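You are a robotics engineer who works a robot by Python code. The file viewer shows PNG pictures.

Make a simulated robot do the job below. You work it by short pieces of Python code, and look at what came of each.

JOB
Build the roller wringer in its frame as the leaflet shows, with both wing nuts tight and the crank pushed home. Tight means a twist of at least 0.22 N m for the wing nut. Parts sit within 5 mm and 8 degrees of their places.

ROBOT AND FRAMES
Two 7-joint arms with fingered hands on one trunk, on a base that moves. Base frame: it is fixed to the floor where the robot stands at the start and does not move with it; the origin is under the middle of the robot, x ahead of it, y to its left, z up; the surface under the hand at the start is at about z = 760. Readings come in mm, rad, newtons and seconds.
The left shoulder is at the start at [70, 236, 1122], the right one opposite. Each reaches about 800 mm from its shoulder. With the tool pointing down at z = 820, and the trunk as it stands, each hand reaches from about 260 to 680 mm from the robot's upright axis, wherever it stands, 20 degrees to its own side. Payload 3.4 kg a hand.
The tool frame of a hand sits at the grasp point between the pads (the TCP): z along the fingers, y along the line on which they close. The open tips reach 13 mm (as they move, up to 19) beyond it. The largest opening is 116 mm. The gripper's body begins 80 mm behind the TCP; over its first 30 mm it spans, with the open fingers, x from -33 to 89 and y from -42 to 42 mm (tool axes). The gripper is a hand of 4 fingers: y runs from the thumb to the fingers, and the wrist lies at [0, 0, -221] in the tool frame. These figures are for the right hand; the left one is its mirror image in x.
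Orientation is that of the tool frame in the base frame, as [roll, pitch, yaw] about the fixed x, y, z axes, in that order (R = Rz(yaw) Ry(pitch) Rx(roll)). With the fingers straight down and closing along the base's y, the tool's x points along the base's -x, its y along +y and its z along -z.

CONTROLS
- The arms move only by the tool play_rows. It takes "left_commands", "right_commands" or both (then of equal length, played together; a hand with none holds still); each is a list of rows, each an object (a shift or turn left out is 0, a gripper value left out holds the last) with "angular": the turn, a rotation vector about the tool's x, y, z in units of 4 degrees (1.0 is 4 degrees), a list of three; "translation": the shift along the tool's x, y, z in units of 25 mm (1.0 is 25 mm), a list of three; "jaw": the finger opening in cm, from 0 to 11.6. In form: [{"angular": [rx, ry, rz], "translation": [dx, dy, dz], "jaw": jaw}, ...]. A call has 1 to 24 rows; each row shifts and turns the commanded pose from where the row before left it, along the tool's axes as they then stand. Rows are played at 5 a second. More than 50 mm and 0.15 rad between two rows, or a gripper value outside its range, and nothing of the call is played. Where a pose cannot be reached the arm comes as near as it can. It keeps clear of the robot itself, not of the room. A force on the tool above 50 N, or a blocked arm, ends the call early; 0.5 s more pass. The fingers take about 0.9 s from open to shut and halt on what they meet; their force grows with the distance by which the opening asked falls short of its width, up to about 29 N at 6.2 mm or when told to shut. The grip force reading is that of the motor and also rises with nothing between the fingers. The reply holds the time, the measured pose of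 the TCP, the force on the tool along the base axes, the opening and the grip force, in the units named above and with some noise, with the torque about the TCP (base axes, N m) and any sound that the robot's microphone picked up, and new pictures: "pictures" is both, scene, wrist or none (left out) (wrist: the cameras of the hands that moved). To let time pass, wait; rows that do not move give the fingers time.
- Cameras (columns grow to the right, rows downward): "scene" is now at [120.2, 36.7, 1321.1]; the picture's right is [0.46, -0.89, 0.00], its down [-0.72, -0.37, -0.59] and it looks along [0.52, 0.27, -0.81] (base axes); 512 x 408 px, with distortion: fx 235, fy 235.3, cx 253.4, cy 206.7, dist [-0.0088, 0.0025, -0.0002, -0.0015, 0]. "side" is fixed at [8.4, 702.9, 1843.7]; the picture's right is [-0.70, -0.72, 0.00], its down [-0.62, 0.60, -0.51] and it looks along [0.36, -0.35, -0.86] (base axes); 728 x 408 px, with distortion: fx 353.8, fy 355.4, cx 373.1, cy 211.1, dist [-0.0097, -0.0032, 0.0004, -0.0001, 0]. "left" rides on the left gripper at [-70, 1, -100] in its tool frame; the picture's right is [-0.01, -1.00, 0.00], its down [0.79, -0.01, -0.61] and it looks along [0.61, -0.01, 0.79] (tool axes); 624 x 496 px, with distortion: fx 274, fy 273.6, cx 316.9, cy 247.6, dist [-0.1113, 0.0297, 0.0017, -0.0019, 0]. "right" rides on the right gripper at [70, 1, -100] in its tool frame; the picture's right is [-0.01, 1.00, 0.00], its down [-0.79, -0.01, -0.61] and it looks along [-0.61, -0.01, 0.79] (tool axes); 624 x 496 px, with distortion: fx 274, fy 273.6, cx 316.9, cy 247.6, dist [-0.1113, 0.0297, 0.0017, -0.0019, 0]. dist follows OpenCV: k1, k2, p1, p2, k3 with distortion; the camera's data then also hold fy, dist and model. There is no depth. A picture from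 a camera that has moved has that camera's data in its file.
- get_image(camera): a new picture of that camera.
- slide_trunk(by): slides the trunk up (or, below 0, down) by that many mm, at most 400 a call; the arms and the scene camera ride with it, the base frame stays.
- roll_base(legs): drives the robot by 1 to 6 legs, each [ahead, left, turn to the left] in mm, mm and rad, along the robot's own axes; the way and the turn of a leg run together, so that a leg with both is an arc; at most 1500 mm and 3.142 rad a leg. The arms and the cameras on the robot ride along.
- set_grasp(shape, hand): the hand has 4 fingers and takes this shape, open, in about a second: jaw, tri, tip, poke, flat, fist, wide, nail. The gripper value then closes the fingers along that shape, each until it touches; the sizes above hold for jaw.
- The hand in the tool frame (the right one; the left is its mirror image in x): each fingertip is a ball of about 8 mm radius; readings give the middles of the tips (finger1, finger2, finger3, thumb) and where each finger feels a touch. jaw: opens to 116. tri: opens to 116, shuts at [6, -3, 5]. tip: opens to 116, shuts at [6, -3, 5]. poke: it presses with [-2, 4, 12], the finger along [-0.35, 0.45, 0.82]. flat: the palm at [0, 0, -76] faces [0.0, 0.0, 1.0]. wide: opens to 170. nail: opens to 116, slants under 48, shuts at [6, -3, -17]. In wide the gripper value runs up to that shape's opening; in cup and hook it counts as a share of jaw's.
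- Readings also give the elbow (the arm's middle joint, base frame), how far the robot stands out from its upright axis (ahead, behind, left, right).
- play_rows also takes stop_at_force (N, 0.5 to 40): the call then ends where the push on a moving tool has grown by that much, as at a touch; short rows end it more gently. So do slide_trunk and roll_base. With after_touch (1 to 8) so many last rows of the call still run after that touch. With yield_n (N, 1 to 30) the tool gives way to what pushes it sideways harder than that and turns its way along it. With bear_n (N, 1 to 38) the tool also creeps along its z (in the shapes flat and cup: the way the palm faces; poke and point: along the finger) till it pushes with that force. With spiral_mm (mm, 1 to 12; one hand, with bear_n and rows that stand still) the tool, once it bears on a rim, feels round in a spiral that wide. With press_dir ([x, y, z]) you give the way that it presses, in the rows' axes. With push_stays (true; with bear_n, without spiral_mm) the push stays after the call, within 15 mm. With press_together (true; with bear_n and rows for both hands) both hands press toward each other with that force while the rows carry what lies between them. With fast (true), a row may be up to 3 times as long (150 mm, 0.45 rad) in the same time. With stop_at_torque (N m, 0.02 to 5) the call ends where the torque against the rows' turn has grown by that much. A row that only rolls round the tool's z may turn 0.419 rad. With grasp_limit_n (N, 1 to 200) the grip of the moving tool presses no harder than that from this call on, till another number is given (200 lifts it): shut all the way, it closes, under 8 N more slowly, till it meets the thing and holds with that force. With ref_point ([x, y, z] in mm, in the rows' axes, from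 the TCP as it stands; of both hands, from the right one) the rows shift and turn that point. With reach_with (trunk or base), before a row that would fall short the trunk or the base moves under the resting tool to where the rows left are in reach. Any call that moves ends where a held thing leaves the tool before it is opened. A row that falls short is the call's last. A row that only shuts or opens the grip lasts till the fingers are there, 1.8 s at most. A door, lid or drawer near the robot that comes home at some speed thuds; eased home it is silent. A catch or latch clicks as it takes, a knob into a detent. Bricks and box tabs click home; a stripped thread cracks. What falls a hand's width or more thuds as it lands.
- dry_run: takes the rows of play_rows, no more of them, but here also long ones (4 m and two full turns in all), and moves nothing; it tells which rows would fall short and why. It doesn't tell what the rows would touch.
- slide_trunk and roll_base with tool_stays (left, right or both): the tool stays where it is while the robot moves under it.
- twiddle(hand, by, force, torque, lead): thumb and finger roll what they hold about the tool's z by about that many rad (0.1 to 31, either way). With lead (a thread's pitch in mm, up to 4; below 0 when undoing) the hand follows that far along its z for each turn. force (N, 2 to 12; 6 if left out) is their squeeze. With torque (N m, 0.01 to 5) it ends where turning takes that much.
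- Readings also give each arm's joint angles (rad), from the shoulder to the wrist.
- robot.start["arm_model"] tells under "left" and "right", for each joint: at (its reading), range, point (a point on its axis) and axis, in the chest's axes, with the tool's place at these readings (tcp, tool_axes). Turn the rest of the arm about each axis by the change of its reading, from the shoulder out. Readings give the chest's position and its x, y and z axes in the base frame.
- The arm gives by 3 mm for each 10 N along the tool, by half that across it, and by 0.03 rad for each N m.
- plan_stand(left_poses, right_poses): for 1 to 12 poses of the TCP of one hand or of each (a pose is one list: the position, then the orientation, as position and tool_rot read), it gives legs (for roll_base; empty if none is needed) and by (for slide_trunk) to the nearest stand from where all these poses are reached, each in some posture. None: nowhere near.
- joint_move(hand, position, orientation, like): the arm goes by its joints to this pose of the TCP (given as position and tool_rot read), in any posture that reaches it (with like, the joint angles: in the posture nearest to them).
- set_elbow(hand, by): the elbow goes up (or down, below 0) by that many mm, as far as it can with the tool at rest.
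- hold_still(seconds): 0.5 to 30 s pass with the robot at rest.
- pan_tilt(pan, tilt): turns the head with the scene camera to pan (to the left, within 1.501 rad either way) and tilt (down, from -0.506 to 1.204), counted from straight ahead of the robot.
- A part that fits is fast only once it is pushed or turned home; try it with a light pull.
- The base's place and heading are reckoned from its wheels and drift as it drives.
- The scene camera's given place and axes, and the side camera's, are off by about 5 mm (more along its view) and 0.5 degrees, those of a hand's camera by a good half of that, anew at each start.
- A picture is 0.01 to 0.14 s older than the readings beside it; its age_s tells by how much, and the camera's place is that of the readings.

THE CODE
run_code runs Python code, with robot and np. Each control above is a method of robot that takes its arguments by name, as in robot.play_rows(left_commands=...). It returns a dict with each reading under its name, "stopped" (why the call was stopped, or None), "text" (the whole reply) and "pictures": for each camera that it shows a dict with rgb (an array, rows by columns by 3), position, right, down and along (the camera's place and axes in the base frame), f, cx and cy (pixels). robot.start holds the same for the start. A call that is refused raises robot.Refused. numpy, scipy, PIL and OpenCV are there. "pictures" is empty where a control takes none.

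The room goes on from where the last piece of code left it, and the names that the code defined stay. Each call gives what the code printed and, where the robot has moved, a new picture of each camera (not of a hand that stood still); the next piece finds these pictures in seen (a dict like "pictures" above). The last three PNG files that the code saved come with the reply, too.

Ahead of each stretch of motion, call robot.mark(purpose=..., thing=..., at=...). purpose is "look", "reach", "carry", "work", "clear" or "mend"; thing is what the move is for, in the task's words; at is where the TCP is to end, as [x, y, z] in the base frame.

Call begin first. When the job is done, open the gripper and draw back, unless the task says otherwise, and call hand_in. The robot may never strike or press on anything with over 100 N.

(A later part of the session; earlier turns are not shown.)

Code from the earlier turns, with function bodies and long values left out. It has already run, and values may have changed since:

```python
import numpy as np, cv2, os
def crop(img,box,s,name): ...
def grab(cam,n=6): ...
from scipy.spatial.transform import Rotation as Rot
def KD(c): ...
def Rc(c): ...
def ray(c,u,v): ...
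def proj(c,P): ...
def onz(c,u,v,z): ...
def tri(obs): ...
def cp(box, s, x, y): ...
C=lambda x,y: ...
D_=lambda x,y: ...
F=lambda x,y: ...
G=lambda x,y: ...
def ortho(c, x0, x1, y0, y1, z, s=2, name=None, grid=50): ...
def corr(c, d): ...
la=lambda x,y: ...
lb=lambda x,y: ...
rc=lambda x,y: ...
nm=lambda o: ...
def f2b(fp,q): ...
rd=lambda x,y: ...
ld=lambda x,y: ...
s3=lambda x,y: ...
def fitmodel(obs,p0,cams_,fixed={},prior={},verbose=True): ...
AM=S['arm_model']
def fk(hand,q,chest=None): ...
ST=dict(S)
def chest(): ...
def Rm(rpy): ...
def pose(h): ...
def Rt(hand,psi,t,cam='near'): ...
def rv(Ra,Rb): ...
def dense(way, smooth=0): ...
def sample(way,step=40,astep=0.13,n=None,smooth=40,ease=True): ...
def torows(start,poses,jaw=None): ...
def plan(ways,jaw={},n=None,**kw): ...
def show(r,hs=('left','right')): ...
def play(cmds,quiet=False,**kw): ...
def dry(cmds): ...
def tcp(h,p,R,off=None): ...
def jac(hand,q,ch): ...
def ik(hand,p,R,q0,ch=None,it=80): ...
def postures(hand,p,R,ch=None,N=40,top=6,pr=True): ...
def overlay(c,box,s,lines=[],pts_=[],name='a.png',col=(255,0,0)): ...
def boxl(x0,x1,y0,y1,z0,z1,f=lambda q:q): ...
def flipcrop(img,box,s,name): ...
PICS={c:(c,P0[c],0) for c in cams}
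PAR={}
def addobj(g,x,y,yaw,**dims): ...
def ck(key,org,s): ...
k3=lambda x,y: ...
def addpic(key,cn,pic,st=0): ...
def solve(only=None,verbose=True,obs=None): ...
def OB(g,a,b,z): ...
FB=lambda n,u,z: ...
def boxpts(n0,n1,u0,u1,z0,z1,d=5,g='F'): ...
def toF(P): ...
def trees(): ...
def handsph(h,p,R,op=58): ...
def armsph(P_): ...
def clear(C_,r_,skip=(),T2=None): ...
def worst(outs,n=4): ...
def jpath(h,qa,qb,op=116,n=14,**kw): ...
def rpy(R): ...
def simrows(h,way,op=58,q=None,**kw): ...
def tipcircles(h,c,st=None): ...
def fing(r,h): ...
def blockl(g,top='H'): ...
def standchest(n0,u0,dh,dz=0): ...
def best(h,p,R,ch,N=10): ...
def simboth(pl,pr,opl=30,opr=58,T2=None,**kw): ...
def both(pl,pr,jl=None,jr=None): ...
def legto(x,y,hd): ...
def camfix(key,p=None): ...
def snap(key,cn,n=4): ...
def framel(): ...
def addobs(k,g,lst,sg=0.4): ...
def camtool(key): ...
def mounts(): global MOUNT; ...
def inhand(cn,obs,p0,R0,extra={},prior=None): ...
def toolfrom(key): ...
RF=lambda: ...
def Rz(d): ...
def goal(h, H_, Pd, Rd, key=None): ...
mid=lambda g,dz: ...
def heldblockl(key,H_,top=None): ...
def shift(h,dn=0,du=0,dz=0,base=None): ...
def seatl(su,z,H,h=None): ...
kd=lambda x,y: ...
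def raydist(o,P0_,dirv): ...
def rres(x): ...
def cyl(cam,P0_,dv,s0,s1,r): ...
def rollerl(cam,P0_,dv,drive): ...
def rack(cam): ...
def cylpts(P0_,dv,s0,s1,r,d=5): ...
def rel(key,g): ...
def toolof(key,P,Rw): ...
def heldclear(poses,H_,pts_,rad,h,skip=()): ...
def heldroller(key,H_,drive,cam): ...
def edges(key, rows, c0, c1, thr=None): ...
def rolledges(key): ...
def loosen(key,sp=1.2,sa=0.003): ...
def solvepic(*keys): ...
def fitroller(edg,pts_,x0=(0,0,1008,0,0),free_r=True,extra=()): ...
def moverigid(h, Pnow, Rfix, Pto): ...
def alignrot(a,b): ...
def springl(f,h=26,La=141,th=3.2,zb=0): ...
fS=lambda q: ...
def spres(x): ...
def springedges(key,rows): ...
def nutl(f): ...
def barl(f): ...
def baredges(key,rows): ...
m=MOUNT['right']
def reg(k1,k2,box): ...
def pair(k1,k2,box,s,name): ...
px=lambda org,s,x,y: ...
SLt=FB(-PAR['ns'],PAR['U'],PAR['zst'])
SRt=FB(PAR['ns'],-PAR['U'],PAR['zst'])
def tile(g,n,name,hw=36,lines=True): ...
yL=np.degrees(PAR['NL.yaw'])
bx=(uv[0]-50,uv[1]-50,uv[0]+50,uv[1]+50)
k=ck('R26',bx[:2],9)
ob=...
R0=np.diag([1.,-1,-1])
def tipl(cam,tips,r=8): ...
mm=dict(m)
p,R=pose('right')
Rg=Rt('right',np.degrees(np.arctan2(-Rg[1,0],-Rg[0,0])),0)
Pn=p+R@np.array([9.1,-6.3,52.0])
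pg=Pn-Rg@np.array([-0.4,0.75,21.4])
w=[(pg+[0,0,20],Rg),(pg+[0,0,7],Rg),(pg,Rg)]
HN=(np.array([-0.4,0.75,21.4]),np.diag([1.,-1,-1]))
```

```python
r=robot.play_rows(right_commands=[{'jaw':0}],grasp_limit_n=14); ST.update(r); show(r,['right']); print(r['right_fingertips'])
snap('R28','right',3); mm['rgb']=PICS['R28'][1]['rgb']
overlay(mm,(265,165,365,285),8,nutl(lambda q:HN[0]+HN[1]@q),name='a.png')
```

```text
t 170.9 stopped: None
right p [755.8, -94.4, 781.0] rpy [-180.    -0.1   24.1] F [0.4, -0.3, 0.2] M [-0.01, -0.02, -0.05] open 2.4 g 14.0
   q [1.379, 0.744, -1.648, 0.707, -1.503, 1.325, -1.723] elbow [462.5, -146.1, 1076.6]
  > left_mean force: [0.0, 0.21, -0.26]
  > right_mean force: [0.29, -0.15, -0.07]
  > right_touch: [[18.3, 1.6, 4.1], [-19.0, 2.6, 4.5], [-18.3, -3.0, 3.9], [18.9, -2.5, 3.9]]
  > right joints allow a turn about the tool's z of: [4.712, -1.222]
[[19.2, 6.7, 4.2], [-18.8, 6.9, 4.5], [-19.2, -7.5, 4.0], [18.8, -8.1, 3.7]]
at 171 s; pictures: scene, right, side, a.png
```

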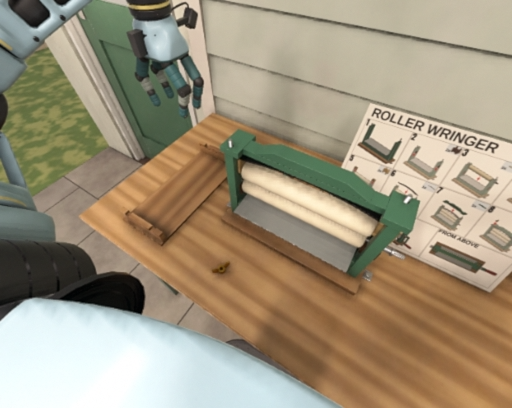

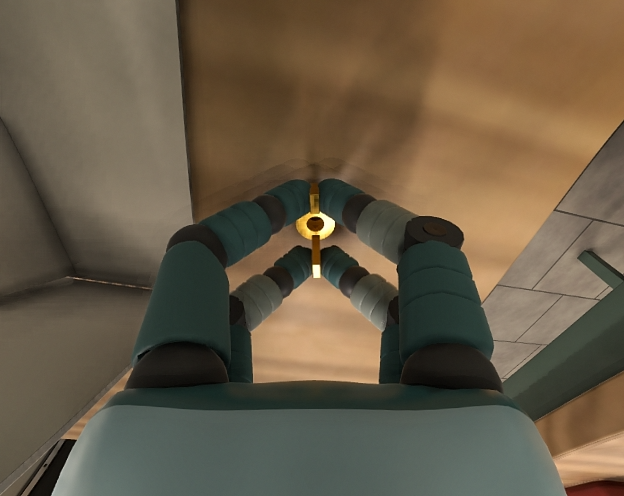

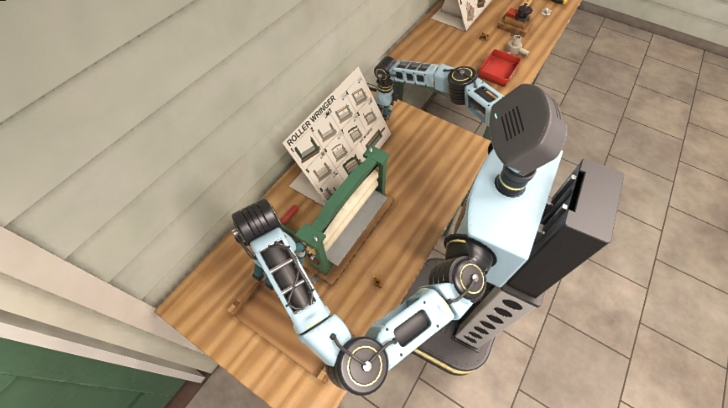

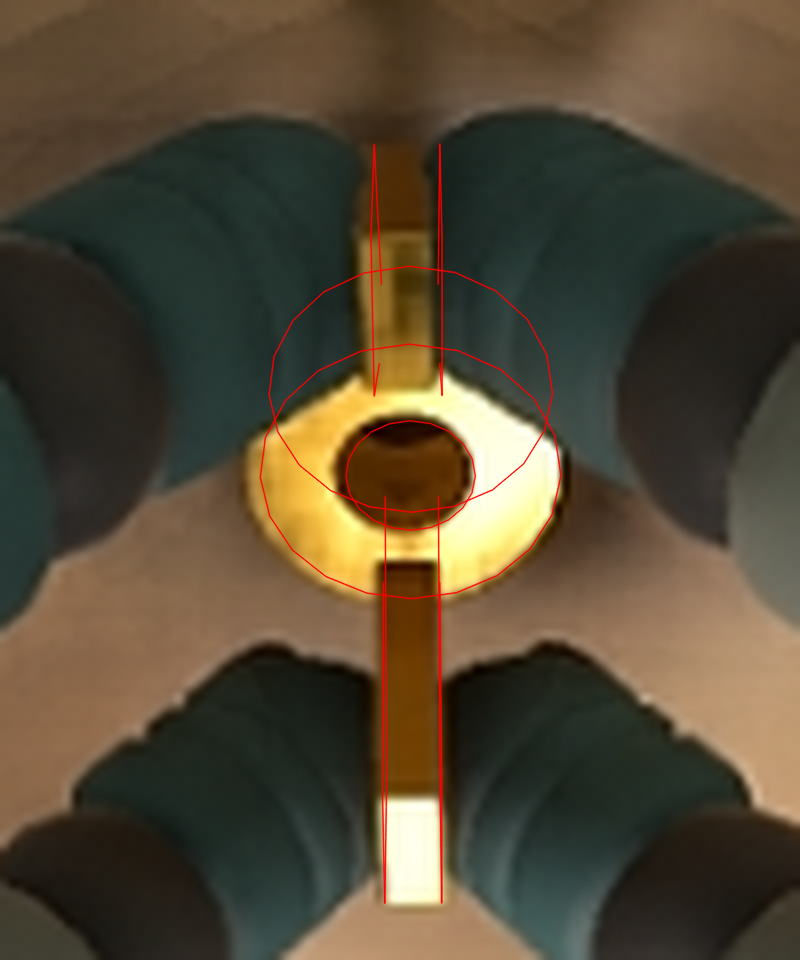

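```python
print(AM['left']['range'],AM['right']['range'])
c0,Rch=chest(); print(c0)
GL=OB('NL',0,0,781.8)
for dz in(40,70,100):
    ch_=(c0+[0,0,dz],Rch); print('dz',dz)
    for nm,h,P_,psi in[('NL','left',GL,yL),('NL+40','left',GL+[0,0,40],yL),('studL','left',SLt+[0,0,21],128),('studR','right',SRt+[0,0,21],346)]:
        q0=ST[h+'_joint angles'].copy() if hasattr(ST[h+'_joint angles'],'copy') else list(ST[h+'_joint angles'])
        q0=np.array(q0); q0[6]=-0.6 if nm[0]=='N' else -2.6
        q,e,PP=ik(h,P_,Rt(h,psi,0),q0,ch_,it=200); print('  ',nm,'%.4f'%e,q,PP[3].round(),'w-s',round(np.linalg.norm(PP[5]-PP[1])))
```

```text
[[-1.15192, 2.96706], [-0.40143, 2.56563], [-2.56563, 2.56563], [0.03491, 2.51327], [-2.86234, 2.86234], [-2.00713, 2.00713], [-3.00197, 3.00197]] [[-1.15192, 2.96706], [-0.40143, 2.56563], [-2.56563, 2.56563], [0.03491, 2.51327], [-2.86234, 2.86234], [-2.00713, 2.00713], [-3.00197, 3.00197]]
[  69.9  146.7 1118.5]
dz 40
   NL 0.0000 [ 1.43  1.17 -2.09  2.42  1.01 -1.2  -0.76] [ 108.  660. 1126.] w-s 258
   NL+40 0.0002 [ 1.51  1.23 -2.03  2.51  1.13 -1.29 -0.79] [  95.  663. 1139.] w-s 236
   studL 2.0425 [ 1.31  0.96 -0.92  1.89  1.59 -2.01 -3.  ] [ 162.  645. 1130.] w-s 385
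   studR 0.0001 [ 1.78  0.51 -1.5   1.7  -1.37  1.72 -2.94] [ 475.  -87. 1212.] w-s 424
dz 70
   NL 0.0000 [ 1.37  1.11 -2.14  2.35  0.94 -1.14 -0.73] [ 120.  656. 1146.] w-s 277
   NL+40 0.0000 [ 1.45  1.19 -2.08  2.45  1.04 -1.23 -0.77] [ 105.  661. 1160.] w-s 252
   studL 2.0482 [ 1.33  1.04 -1.05  1.96  1.57 -1.9  -3.  ] [ 144.  652. 1165.] w-s 371
   studR 0.0001 [ 1.73  0.52 -1.53  1.73 -1.42  1.67 -2.94] [ 477.  -89. 1229.] w-s 418
dz 100
   NL 0.0000 [ 1.32  1.05 -2.17  2.26  0.88 -1.07 -0.7 ] [ 133.  651. 1165.] w-s 298
   NL+40 0.0000 [ 1.39  1.13 -2.12  2.37  0.96 -1.16 -0.74] [ 116.  657. 1180.] w-s 271
   studL 2.0559 [ 1.41  1.09 -1.24  1.98  1.57 -1.76 -3.  ] [ 134.  655. 1204.] w-s 366
   studR 0.0000 [ 1.68  0.53 -1.56  1.75 -1.47  1.62 -2.93] [ 479.  -91. 1246.] w-s 413
at 171 s; pictures: none, as the robot has not moved
```

```python
for h in('left','right'):
    q=np.array(ST[h+'_joint angles']); _,R1,_=fk(h,q); q2=q.copy(); q2[6]+=0.1; p2,R2,_=fk(h,q2)
    print(h,rv(R1,R2), R1.T@(p2-fk(h,q)[0]))
for dz in(70,100):
    ch_=(c0+[0,0,dz],Rch)
    for psi in(193,170,160,150):
        q,e,PP=ik('left',SLt+[0,0,21],Rt('left',psi,0),ST['left_joint angles'],ch_,it=200); print(dz,psi,'%.4f'%e,q)
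    for psi in(230,220,210):
        q,e,PP=ik('left',SLt+[0,0,21],Rt('left',psi,0),ST['left_joint angles'],ch_,it=200); print(dz,psi,'%.4f'%e,q)
```

```text
left [ 0.   0.  -0.1] [ 0.   -0.01 -0.  ]
right [-0.  -0.   0.1] [ 0.   -0.01 -0.  ]
70 193 0.0000 [ 1.87  1.1  -1.69  1.95  1.76 -1.66  2.34]
70 170 0.0000 [ 1.86  1.1  -1.68  1.95  1.75 -1.66  1.94]
70 160 0.0000 [ 1.86  1.1  -1.67  1.95  1.75 -1.67  1.77]
70 150 0.0000 [ 1.85  1.1  -1.67  1.95  1.75 -1.67  1.59]
70 230 0.0000 [ 1.9   1.1  -1.71  1.95  1.76 -1.65  2.98]
70 220 0.0000 [ 1.89  1.1  -1.71  1.95  1.76 -1.65  2.81]
70 210 0.0003 [ 1.89  1.1  -1.7   1.95  1.76 -1.65  2.64]
100 193 0.0001 [ 1.83  1.11 -1.73  1.97  1.7  -1.59  2.34]
100 170 0.0001 [ 1.81  1.11 -1.71  1.97  1.7  -1.6   1.94]
100 160 0.0001 [ 1.81  1.11 -1.71  1.97  1.7  -1.6   1.77]
100 150 0.0001 [ 1.81  1.11 -1.7   1.97  1.7  -1.6   1.59]
100 230 0.0001 [ 1.85  1.11 -1.75  1.97  1.71 -1.59  2.99]
100 220 0.0000 [ 1.84  1.11 -1.74  1.97  1.71 -1.59  2.81]
100 210 0.0005 [ 1.84  1.11 -1.74  1.97  1.71 -1.59  2.64]
at 171 s; pictures: none, as the robot has not moved
```

```python
robot.mark(purpose='carry',thing='right wing nut',at=(SRt+[0,0,21]).round().tolist())
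r=robot.slide_trunk(by=90); ST.update(r); show(r,['left','right'])
PSR=343.0
RsR=Rt('right',PSR,0); HN=(np.array([-0.2,0.4,21.0]),np.diag([1.,-1,-1]))
preSR=SRt-RsR@np.array([22,0,38.])
p,R=pose('right'); pL,RL=pose('left')
RnL=Rt('left',yL+180,0)
preL=GL+RF()@np.array([0,8,36])
wr=[(FB(95,-535,935),Rt('right',235,0)),(FB(45,-400,1035),Rt('right',285,0)),(preSR+RF()@np.array([3,-70,18]),Rt('right',328,0)),(preSR,RsR)]
wl=[(FB(-150,270,1010),Rt('left',180,0)),(FB(-170,185,875),RnL),(preL,RnL)]
n=max(len(sample([(p,R)]+wr,step=40,astep=0.14,smooth=40)),len(sample([(pL,RL)]+wl,step=40)))
pr=sample([(p,R)]+wr,step=40,astep=0.14,smooth=40,n=n); pl=sample([(pL,RL)]+wl,step=40,n=n)
simboth(pl,pr,40,6)
c,pl,pr=both(pl,pr,jl=[None]*3+[30]*(n-3))
rr=dry(c)
shL=FB(-386,111,1122+90); print([round(np.linalg.norm(P_+[0,0,221]-shL)) for P_,_ in pl])
```

```text
t 172.6 stopped: None
left p [367.2, 636.6, 1158.4] rpy [-180.    -0.4 -167.1] F [0.0, 0.8, -0.7] M [-0.01, -0.05, -0.01] open 54.1 g 0.0
   q [2.04, 1.232, -1.6, 1.691, 1.789, -1.963, 1.988] elbow [85.7, 661.5, 1262.3]
right p [755.8, -93.8, 870.6] rpy [-180.    -0.1   24.1] F [0.4, 0.1, -0.9] M [0.02, -0.05, -0.01] open 1.9 g 14.6
   q [1.395, 0.742, -1.688, 0.707, -1.473, 1.316, -1.723] elbow [461.8, -147.7, 1164.8]
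  > right_touch: [[17.3, 1.1, 4.0], [-19.4, 1.7, 3.6], [-17.3, -2.4, 3.9], [18.8, -3.0, 3.8]]
ikerr [0. 0.] arms apart 246 
 L [('table', 44), ('bar', 47), ('postL', 51), ('ro2', 69)] [ 1.44  1.17 -2.15  2.39  0.99 -1.15  2.37] 
 R [('postR', 26), ('leaflet', 27), ('bar', 40), ('spring', 75)] [ 1.73  0.53 -1.54  1.67 -1.43  1.66 -2.96]
19 rows; every row is in reach
left fingertips at the last pose, as now bent (base frame): [[289.0, 463.0, 815.0], [252.0, 473.0, 816.0], [235.0, 405.0, 816.0], [272.0, 395.0, 815.0]]
right fingertips at the last pose, as now bent (base frame): [[521.0, 214.0, 1056.0], [557.0, 203.0, 1056.0], [553.0, 190.0, 1056.0], [517.0, 200.0, 1056.0]]
[420, 400, 380, 360, 342, 324, 306, 291, 278, 268, 261, 257, 254, 254, 255, 258, 262, 268, 272]
at 173 s; pictures: scene, right, left, side
```

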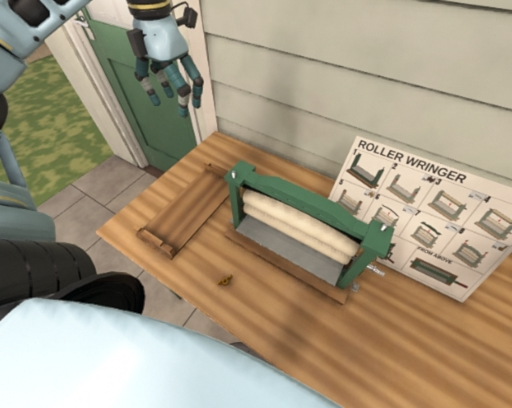

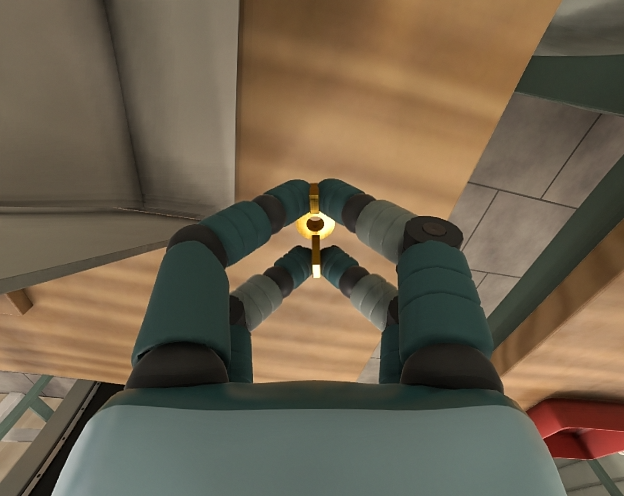

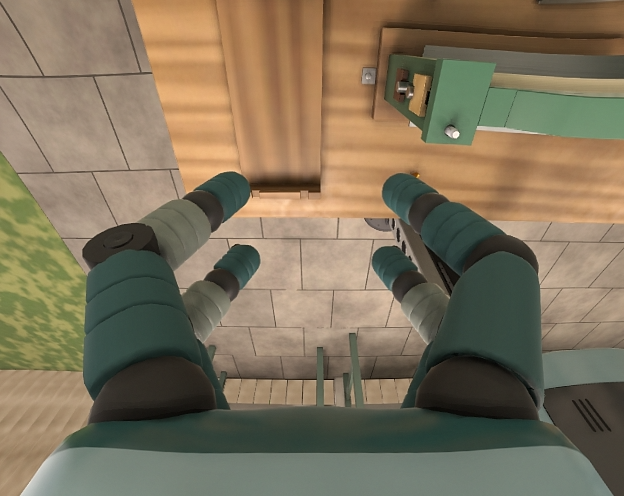

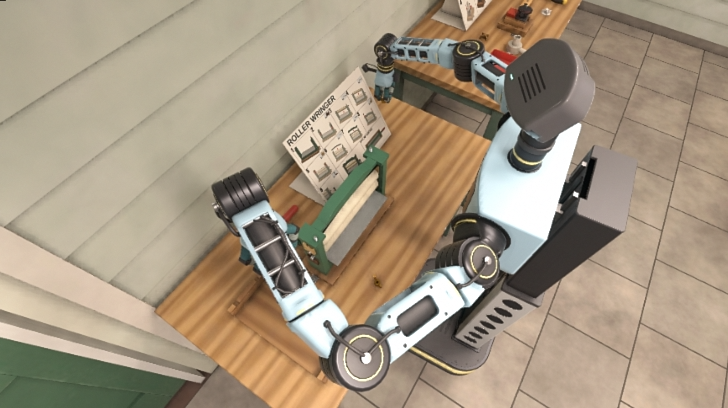

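```python
PSR=338.0; RsR=Rt('right',PSR,0); preSR=SRt-RsR@np.array([22,0,38.])
wr=[(FB(95,-535,935),Rt('right',233,0)),(FB(45,-400,1035),Rt('right',282,0)),(preSR+RF()@np.array([3,-70,18]),Rt('right',324,0)),(preSR,RsR)]
pr=sample([(p,R)]+wr,step=40,astep=0.14,smooth=40,n=n)
c,pl,pr=both(pl,pr,jl=[None]*3+[30]*(n-3))
r=play(c)
snap('R29','right',4); snap('Lp28','left',4); snap('Sc15','scene',5)
CAM={k:camfix(k) for k in PICS}
BL=barl(lambda q:FB(q[0],q[1],PAR['zt']+q[2]))
studl=lambda S:[[S+[r_*np.cos(a),r_*np.sin(a),z] for a in np.linspace(0,2*np.pi,21)] for r_,z in((3.1,0),(4,-1.5),(4,-14.7))]
overlay(CAM['R29'],(225,50,425,290),4,BL+studl(SRt),name='a.png')
crop(PICS['R29'][1]['rgb'],(280,110,355,185),12,'b.png')
uv=proj(CAM['Lp28'],OB('NL',0,0,772)).ravel().round().astype(int); print(uv)
bx=(uv[0]-50,uv[1]-50,uv[0]+50,uv[1]+50)
overlay(CAM['Lp28'],bx,9,nutl(lambda q:OB('NL',q[0],q[1],q[2]+PAR['z0'])),name='c.png')
```

```text
t 177.9 stopped: None
left p [261.7, 432.3, 819.7] rpy [-179.8    0.1  165.9] F [-0.1, -0.1, 0.3] M [0.01, 0.01, -0.02] open 29.7 g 0.1
   q [1.428, 1.168, -2.136, 2.403, 0.981, -1.166, 2.388] elbow [103.1, 659.1, 1173.3]
right p [538.0, 197.9, 1059.0] rpy [179.9   0.3 158. ] F [0.1, -0.2, -1.0] M [0.03, -0.02, -0.01] open 1.9 g 14.1
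   q [1.717, 0.564, -1.527, 1.709, -1.436, 1.674, -2.864] elbow [475.0, -96.8, 1248.9]
  > right_touch: [[18.0, 2.8, 3.3], [-19.7, 1.9, 4.0], [-17.8, -1.4, 4.2], [19.3, -2.4, 3.5]]
  > left joints allow a turn about the tool's z of: [5.411, -0.698]
  > right joints allow a turn about the tool's z of: [5.934, 0.0]
[322 183]
at 178 s; pictures: scene, right, left, side, a.png, b.png, c.png
```

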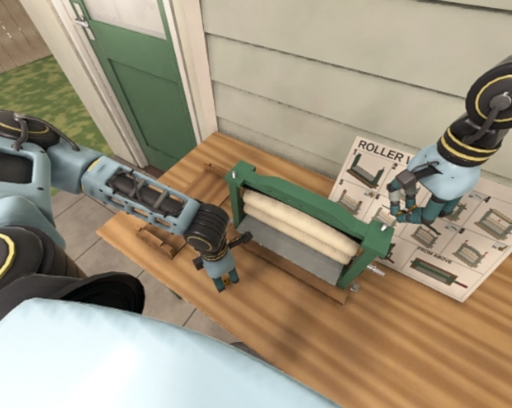

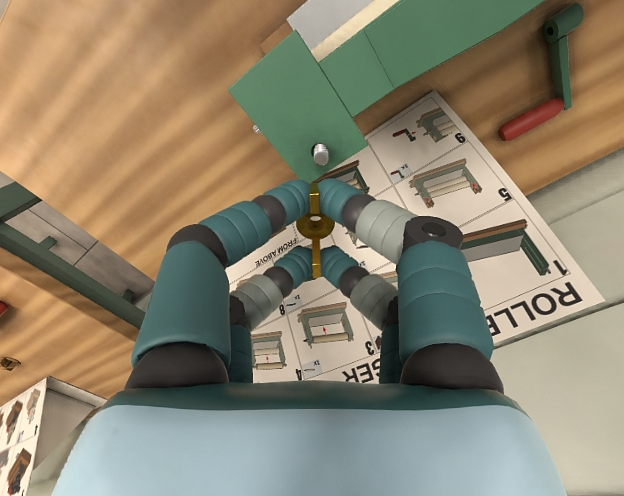

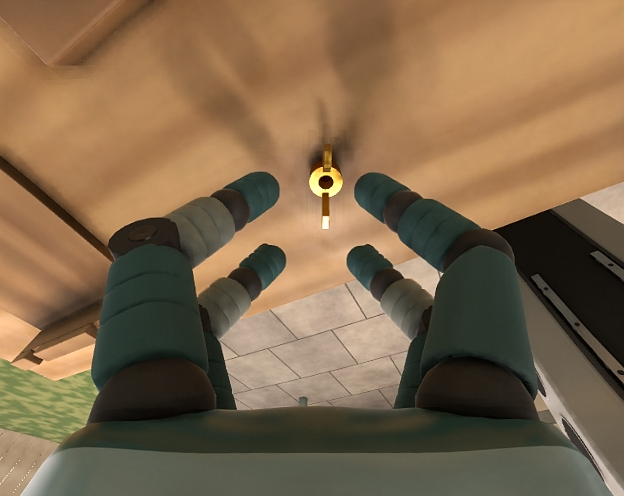

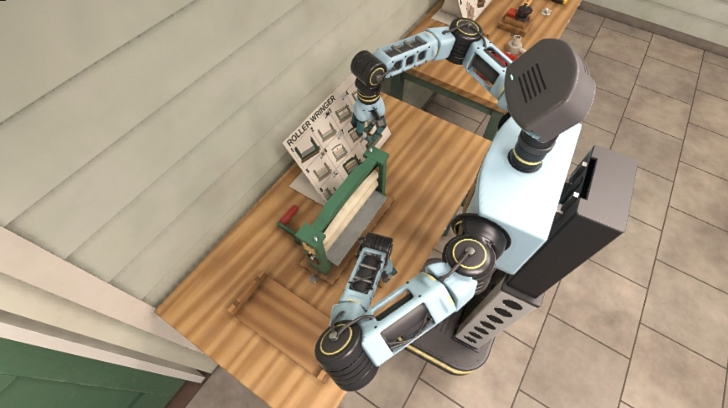

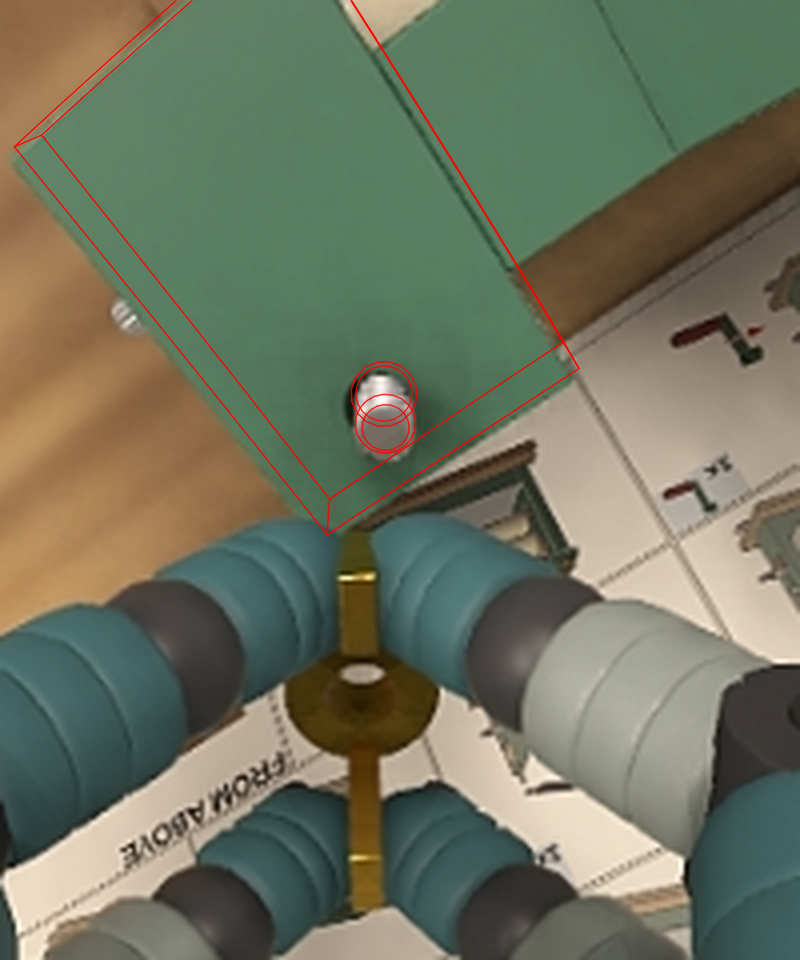

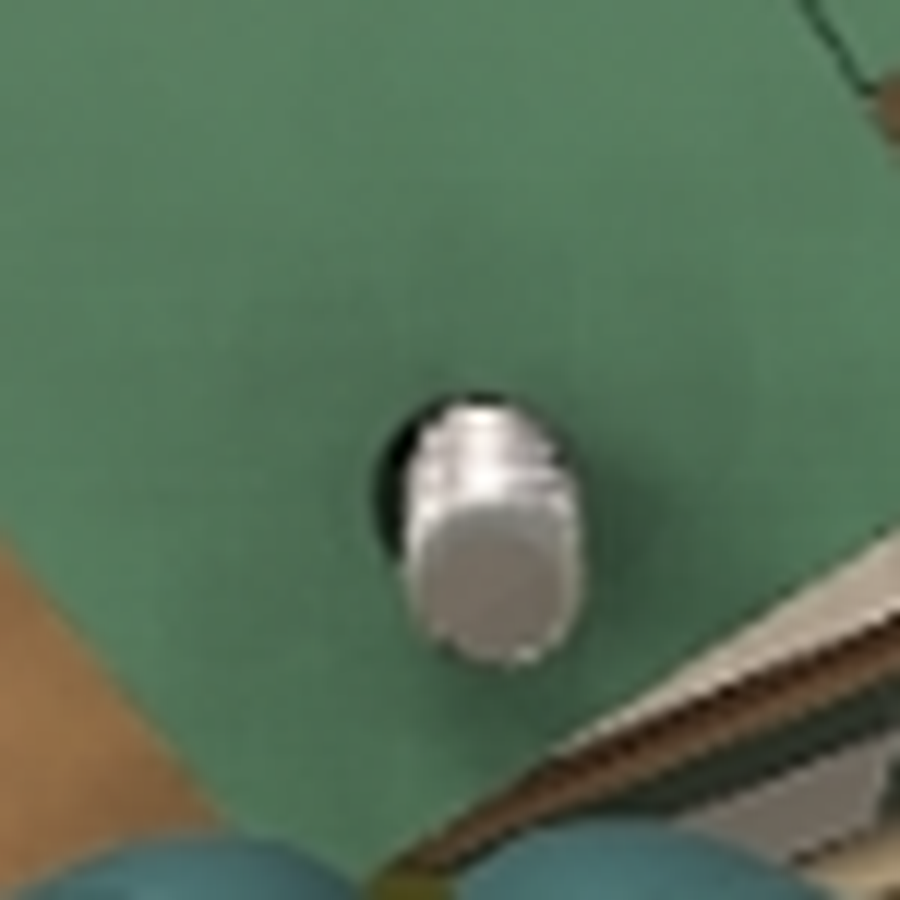

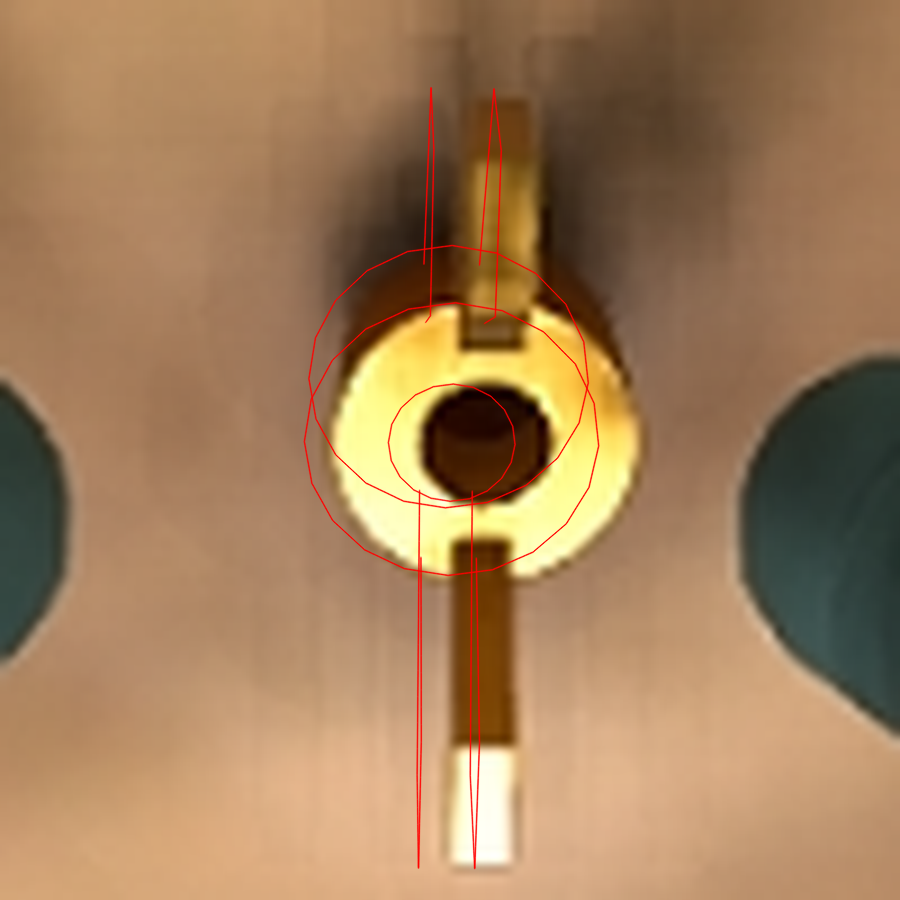

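```python
ml=MOUNT['left']
k=ck('Lp28',bx[:2],9)
ob=[(k(487,443),'(0,0,nh)'),(k(503,160),'(-nw,0,nH)'),(k(482,866),'(nw,0,nH)'),(k(499,316),'(-nwi,0,nH)'),(k(483,746),'(nwi,0,nH)'),(k(500,98),'(-nw,0,nz)'),(k(333,441),'(0,-9.6,nh)'),(k(640,441),'(0,9.6,nh)')]
p,R=pose('left'); R0=np.diag([1.,-1,-1])
for zprior in(True,False):
    Hn=inhand('left',ob,np.array([5,-5,51.]),R0,prior=lambda x:np.r_[(x[2]-(p[2]-760.5))*(3 if zprior else 0.01),x[3]*2000,x[4]*2000])
mml=dict(ml); mml['rgb']=PICS['Lp28'][1]['rgb']
overlay(mml,(235,160,400,295),7,tipl(ml,[(sx*19,sy*22.85,4.3) for sx in(-1,1) for sy in(-1,1)]),name='a.png')
```

```text
left in hand at [-2.96 -5.21 59.22] rot [ 0.    0.   -0.09] rms 0.37
left in hand at [-2.38 -5.25 60.47] rot [ 0.    0.   -0.11] rms 0.32
at 178 s; pictures: a.png
```

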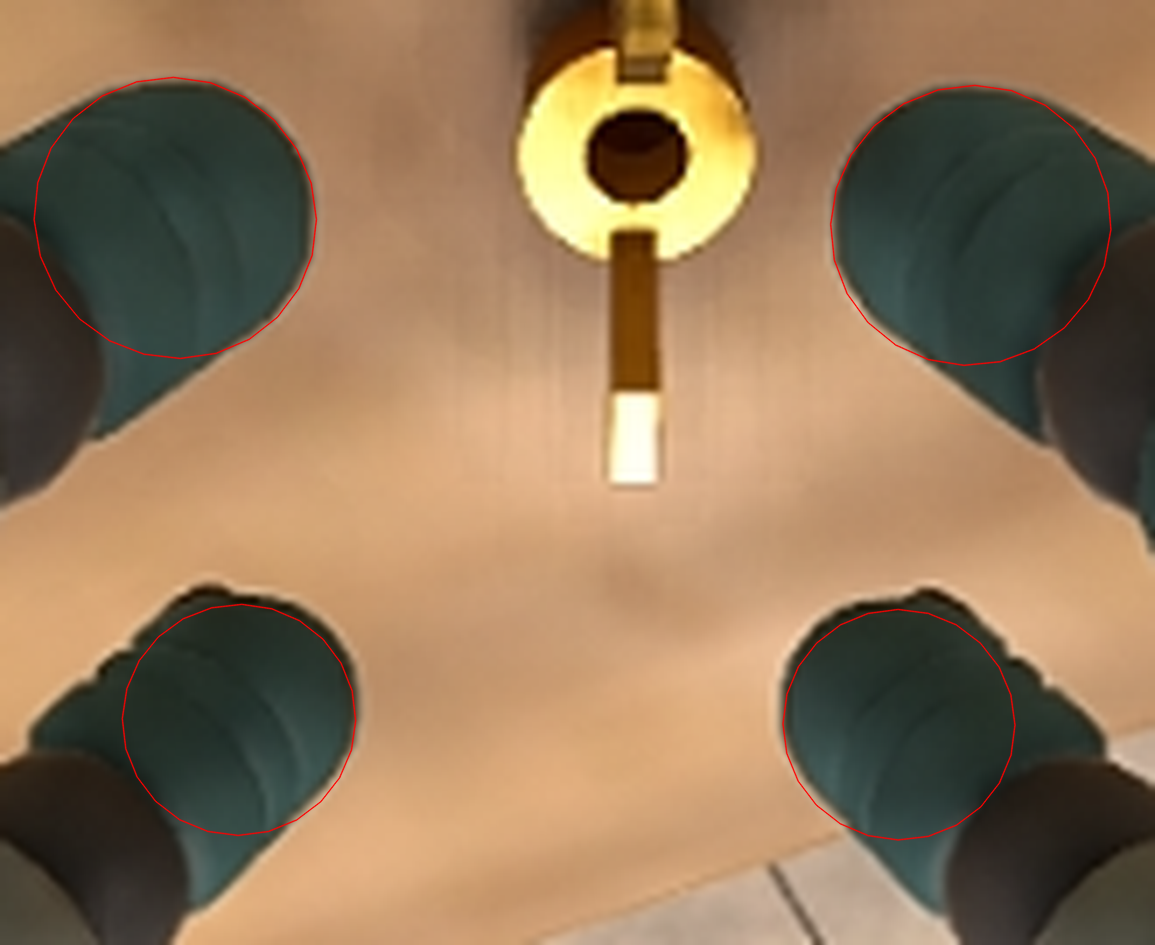

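```python
p,R=pose('left')
psi=np.degrees(np.arctan2(R[1,0],R[0,0]))-0.1
Rg=Rt('left',psi,0); print(rpy(Rg),ST['left_tool_rot'])
Pn=p+R@np.array([-2.7,-5.2,59.7]); pg=Pn-Rg@np.array([0,0,21.2])
robot.mark(purpose='reach',thing='left wing nut',at=pg.round().tolist())
w=[(pg+[0,0,24],Rg),(pg+[0,0,8],Rg),(pg,Rg)]
r=play({'left_commands':torows((p,R),w,[26,20,16])},stop_at_force=5)
snap('Lp29','left',3); mml['rgb']=PICS['Lp29'][1]['rgb']
HNL=(np.array([0,0,21.2]),np.diag([1.,-1,-1]))
overlay(mml,(265,165,365,295),7,nutl(lambda q:HNL[0]+HNL[1]@q),name='a.png')
```

```text
[3.141592653589793, 0.0, 2.8932546707480062] [-3.138, 0.001, 2.895]
t 180.2 stopped: None
left p [264.7, 429.3, 782.7] rpy [179.9   0.3 165.4] F [-0.6, 0.1, -0.4] M [0.01, 0.0, 0.01] open 15.8 g 0.1
   q [1.354, 1.068, -2.182, 2.302, 0.888, -1.087, 2.447] elbow [128.9, 653.0, 1160.0]
  > right_touch: [[18.0, 0.7, 3.8], [-18.9, 1.9, 4.4], [-18.3, -2.2, 3.5], [18.5, -2.7, 4.0]]
  > left joints allow a turn about the tool's z of: [5.585, -0.698]
at 180 s; pictures: scene, left, side, a.png
```

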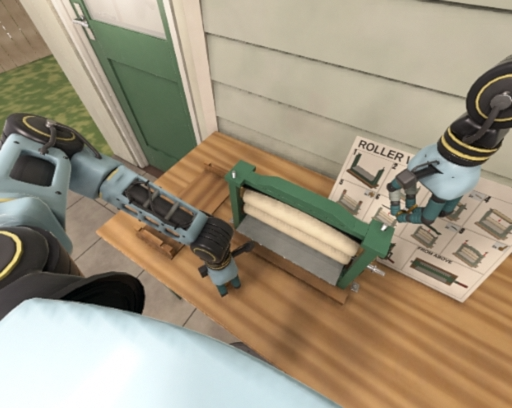

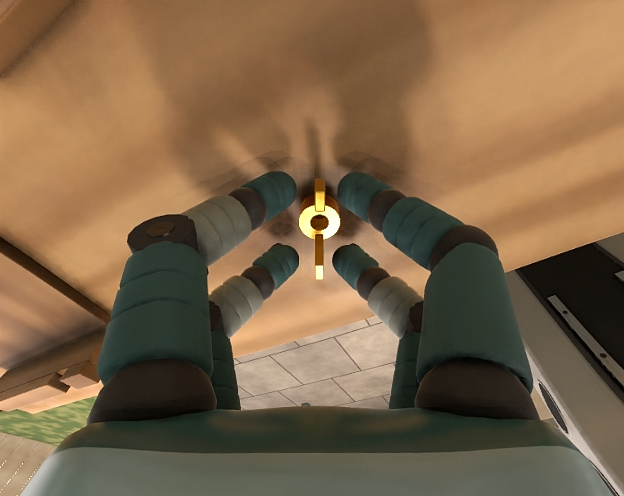

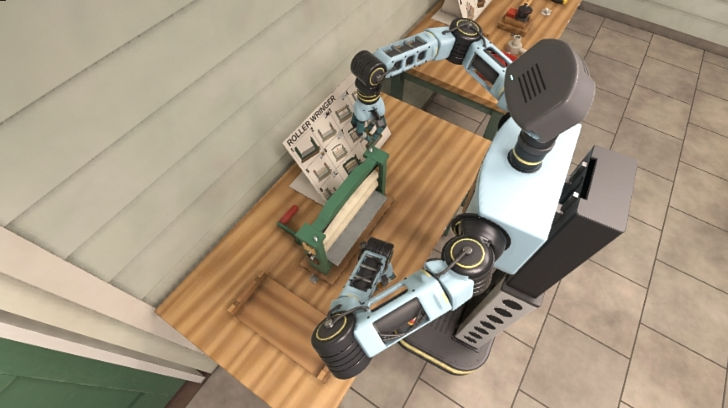

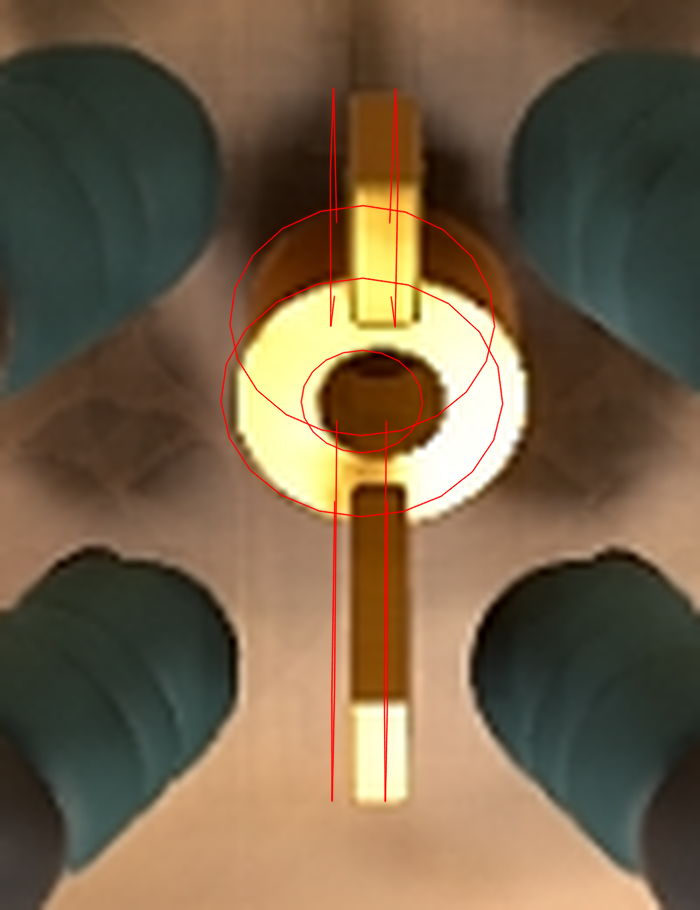

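```python
r=robot.play_rows(left_commands=[{'translation':[0,-1.2/25,0.3/25],'jaw':1.0},{'jaw':0}],grasp_limit_n=14); ST.update(r); show(r,['left'])
snap('Lp30','left',2); mml['rgb']=PICS['Lp30'][1]['rgb']
overlay(mml,(265,165,365,295),6,nutl(lambda q:HNL[0]+HNL[1]@q),name='c.png')
PSL=223.0; RsL=Rt('left',PSL,0); preSL=SLt-RsL@np.array([-22,0,38.])
p,R=pose('left')
wl=[(p+RF()@np.array([0,4,34]),R),(FB(-160,205,885),Rt('left',178,0)),(FB(-135,215,1010),Rt('left',198,0)),(preSL+RF()@np.array([-35,15,20]),Rt('left',215,0)),(preSL,RsL)]
pl=sample([(p,R)]+wl,step=38,astep=0.14,smooth=30)
simboth(pl,[pose('right')]*len(pl),6,6,skip=('table',))
c={'left_commands':torows((p,R),pl)}
rr=dry(c); print([round(np.linalg.norm(P_+[0,0,221]-shL)) for P_,_ in pl])
if 'every row' in rr['text'] and len(r.get('left_touch',[]))==4:
    robot.mark(purpose='carry',thing='left wing nut',at=(SLt+[0,0,21]).round().tolist())
    r=play(c)
    snap('R30','right',5); snap('Lp31','left',5); snap('Sc16','scene',5)
    CAM={k:camfix(k) for k in PICS}
    mm['rgb']=PICS['R30'][1]['rgb']; mml['rgb']=PICS['Lp31'][1]['rgb']
    overlay(mm,(275,125,360,290),6,nutl(lambda q:HN[0]+HN[1]@q),name='a.png')
    overlay(mml,(275,125,360,290),6,nutl(lambda q:HNL[0]+HNL[1]@q),name='b.png')
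```

```text
t 181.5 stopped: None
left p [263.0, 427.0, 780.4] rpy [179.9   0.2 165.4] F [-0.3, -1.0, -1.2] M [-0.03, -0.02, 0.01] open 0.1 g 13.8
   q [1.318, 1.072, -2.149, 2.299, 0.88, -1.1, 2.442] elbow [125.0, 652.7, 1155.8]
  > left_touch: [[-17.2, 1.3, 4.0], [19.5, 3.1, 3.8], [18.1, -1.9, 4.5], [-18.7, -2.3, 3.8]]
  > right_touch: [[18.3, 0.9, 3.8], [-18.6, 2.4, 3.8], [-18.2, -1.3, 4.2], [18.3, -2.6, 3.8]]
  > left joints allow a turn about the tool's z of: [5.585, -0.698]
ikerr [0. 0.] arms apart 229 
 L [('postL', 26), ('bar', 33), ('LB', 58), ('ro2', 63)] [ 1.91  1.12 -1.72  2.04  1.77 -1.64  2.92] 
 R [('postR', 26), ('bar', 41), ('spring', 76), ('LB', 76)] [ 1.71  0.56 -1.53  1.7  -1.44  1.67 -2.87]
12 rows; every row is in reach
left fingertips at the last pose, as now bent (base frame): [[395.0, 525.0, 1055.0], [366.0, 501.0, 1055.0], [376.0, 490.0, 1055.0], [404.0, 515.0, 1055.0]]
[283, 268, 263, 264, 263, 262, 265, 276, 294, 316, 343, 355]
t 184.6 stopped: None
left p [387.1, 508.1, 1057.8] rpy [ 179.9   -0.1 -136.8] F [0.1, -0.2, -0.5] M [-0.03, 0.0, -0.01] open 1.1 g 13.9
   q [1.908, 1.117, -1.714, 2.039, 1.772, -1.649, 2.932] elbow [118.5, 653.8, 1250.7]
  > left_touch: [[-18.0, 2.2, 4.1], [19.0, 2.4, 3.6], [17.9, -0.5, 3.4], [-19.3, -2.2, 4.4]]
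  > right_touch: [[18.7, 2.0, 3.9], [-19.4, 2.1, 4.0], [-18.3, -2.1, 3.8], [18.7, -2.9, 3.9]]
  > left joints allow a turn about the tool's z of: [5.934, 0.0]
at 185 s; pictures: scene, left, side, c.png, a.png, b.png
```

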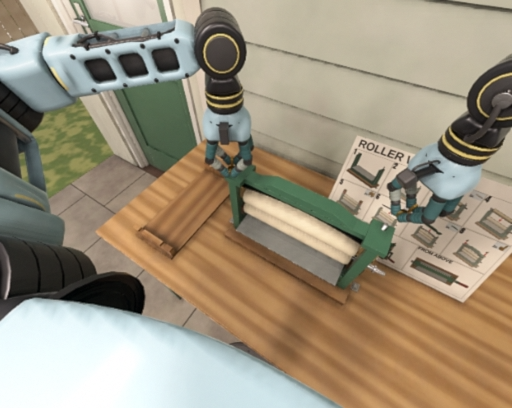

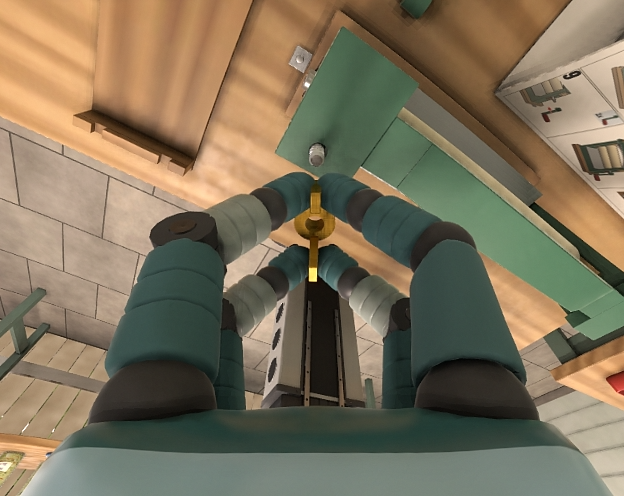

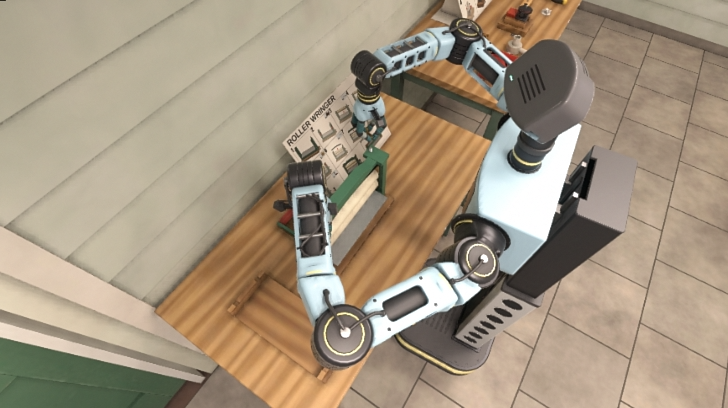

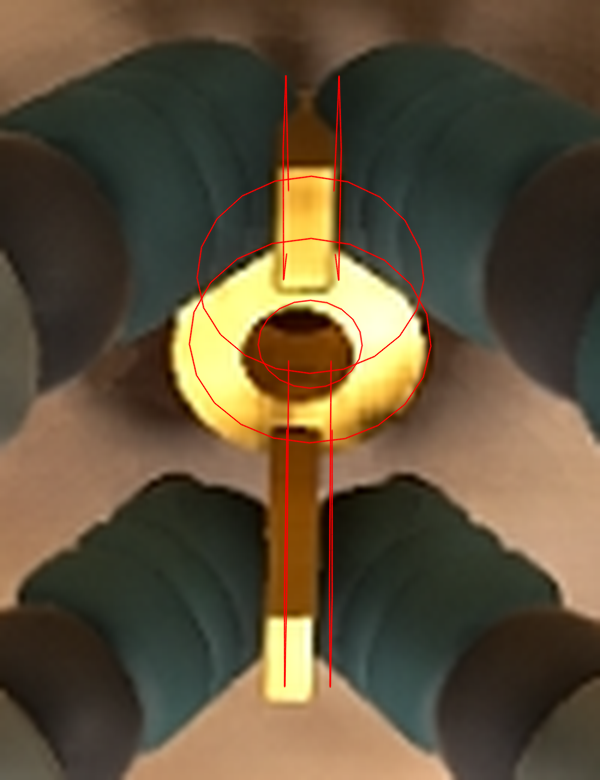

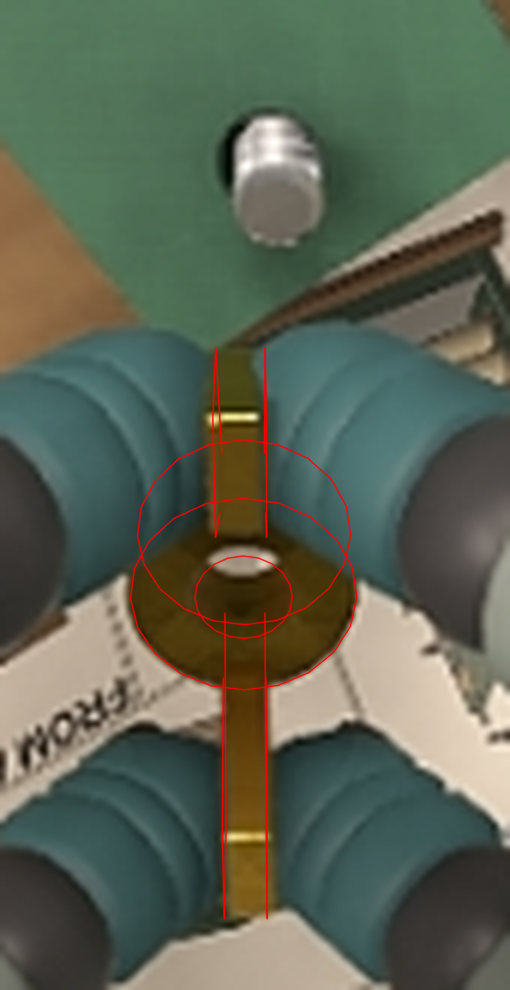

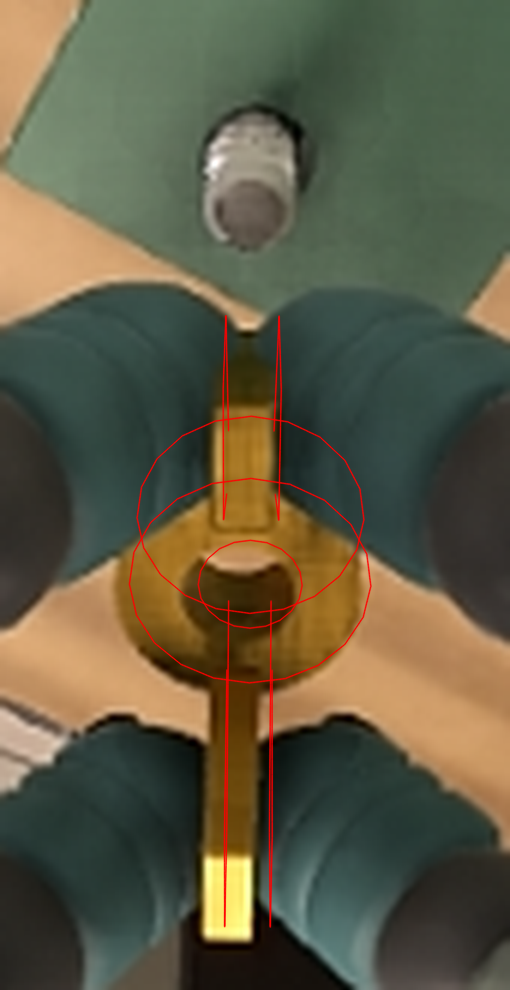

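```python
k=ck('R30',(275,125),6)
ob=[(k(243,593),'(0,0,nh)'),(k(232,417),'(nw,0,nH)'),(k(248,917),'(-nw,0,nH)'),(k(238,535),'(nwi,0,nH)'),(k(247,835),'(-nwi,0,nH)'),(k(131,593),'(0,9.6,nh)'),(k(356,593),'(0,-9.6,nh)'),(k(242,576),'(-4.25,0,0)')]
R0=np.diag([1.,-1,-1])
HN=inhand('right',ob,np.array([0,0,21.]),R0,prior=lambda x:np.r_[(x[2]-21)*0.5,x[3]*10,x[4]*10])
k2=ck('Lp31',(275,125),6)
ob=[(k2(238,587),'(0,0,nh)'),(k2(245,406),'(-nw,0,nH)'),(k2(227,940),'(nw,0,nH)'),(k2(243,526),'(-nwi,0,nH)'),(k2(228,856),'(nwi,0,nH)'),(k2(113,585),'(0,-9.6,nh)'),(k2(363,585),'(0,9.6,nh)'),(k2(238,572),'(4.25,0,0)')]
HNL=inhand('left',ob,np.array([0,0,21.]),R0,prior=lambda x:np.r_[(x[2]-20.5)*0.5,x[3]*10,x[4]*10])
for h,S,kk,xy,M_ in(('right',SRt,k,(279,208),m),('left',SLt,k2,(248,212),ml)):
    p,R=pose(h); t=R.T@(S-p); print(h,'by readings',t,'by camera',onz(M_,*kk(*xy)[1:],t[2]))
overlay(CAM['R30'],(215,15,395,195),5,BL,name='a.png')
overlay(CAM['Lp31'],(255,15,435,195),5,BL,name='b.png')
```

```text
right in hand at [-0.    0.3  21.06] rot [ 0.12 -0.28  0.82] rms 0.37
left in hand at [-0.31  0.84 19.65] rot [ 0.3   0.23 -1.55] rms 0.73
right by readings [24.02  4.24 38.96] by camera [22.82  3.7  38.96]
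left by readings [-20.46   0.12  37.45] by camera [-20.03   0.35  37.45]
at 185 s; pictures: a.png, b.png
```

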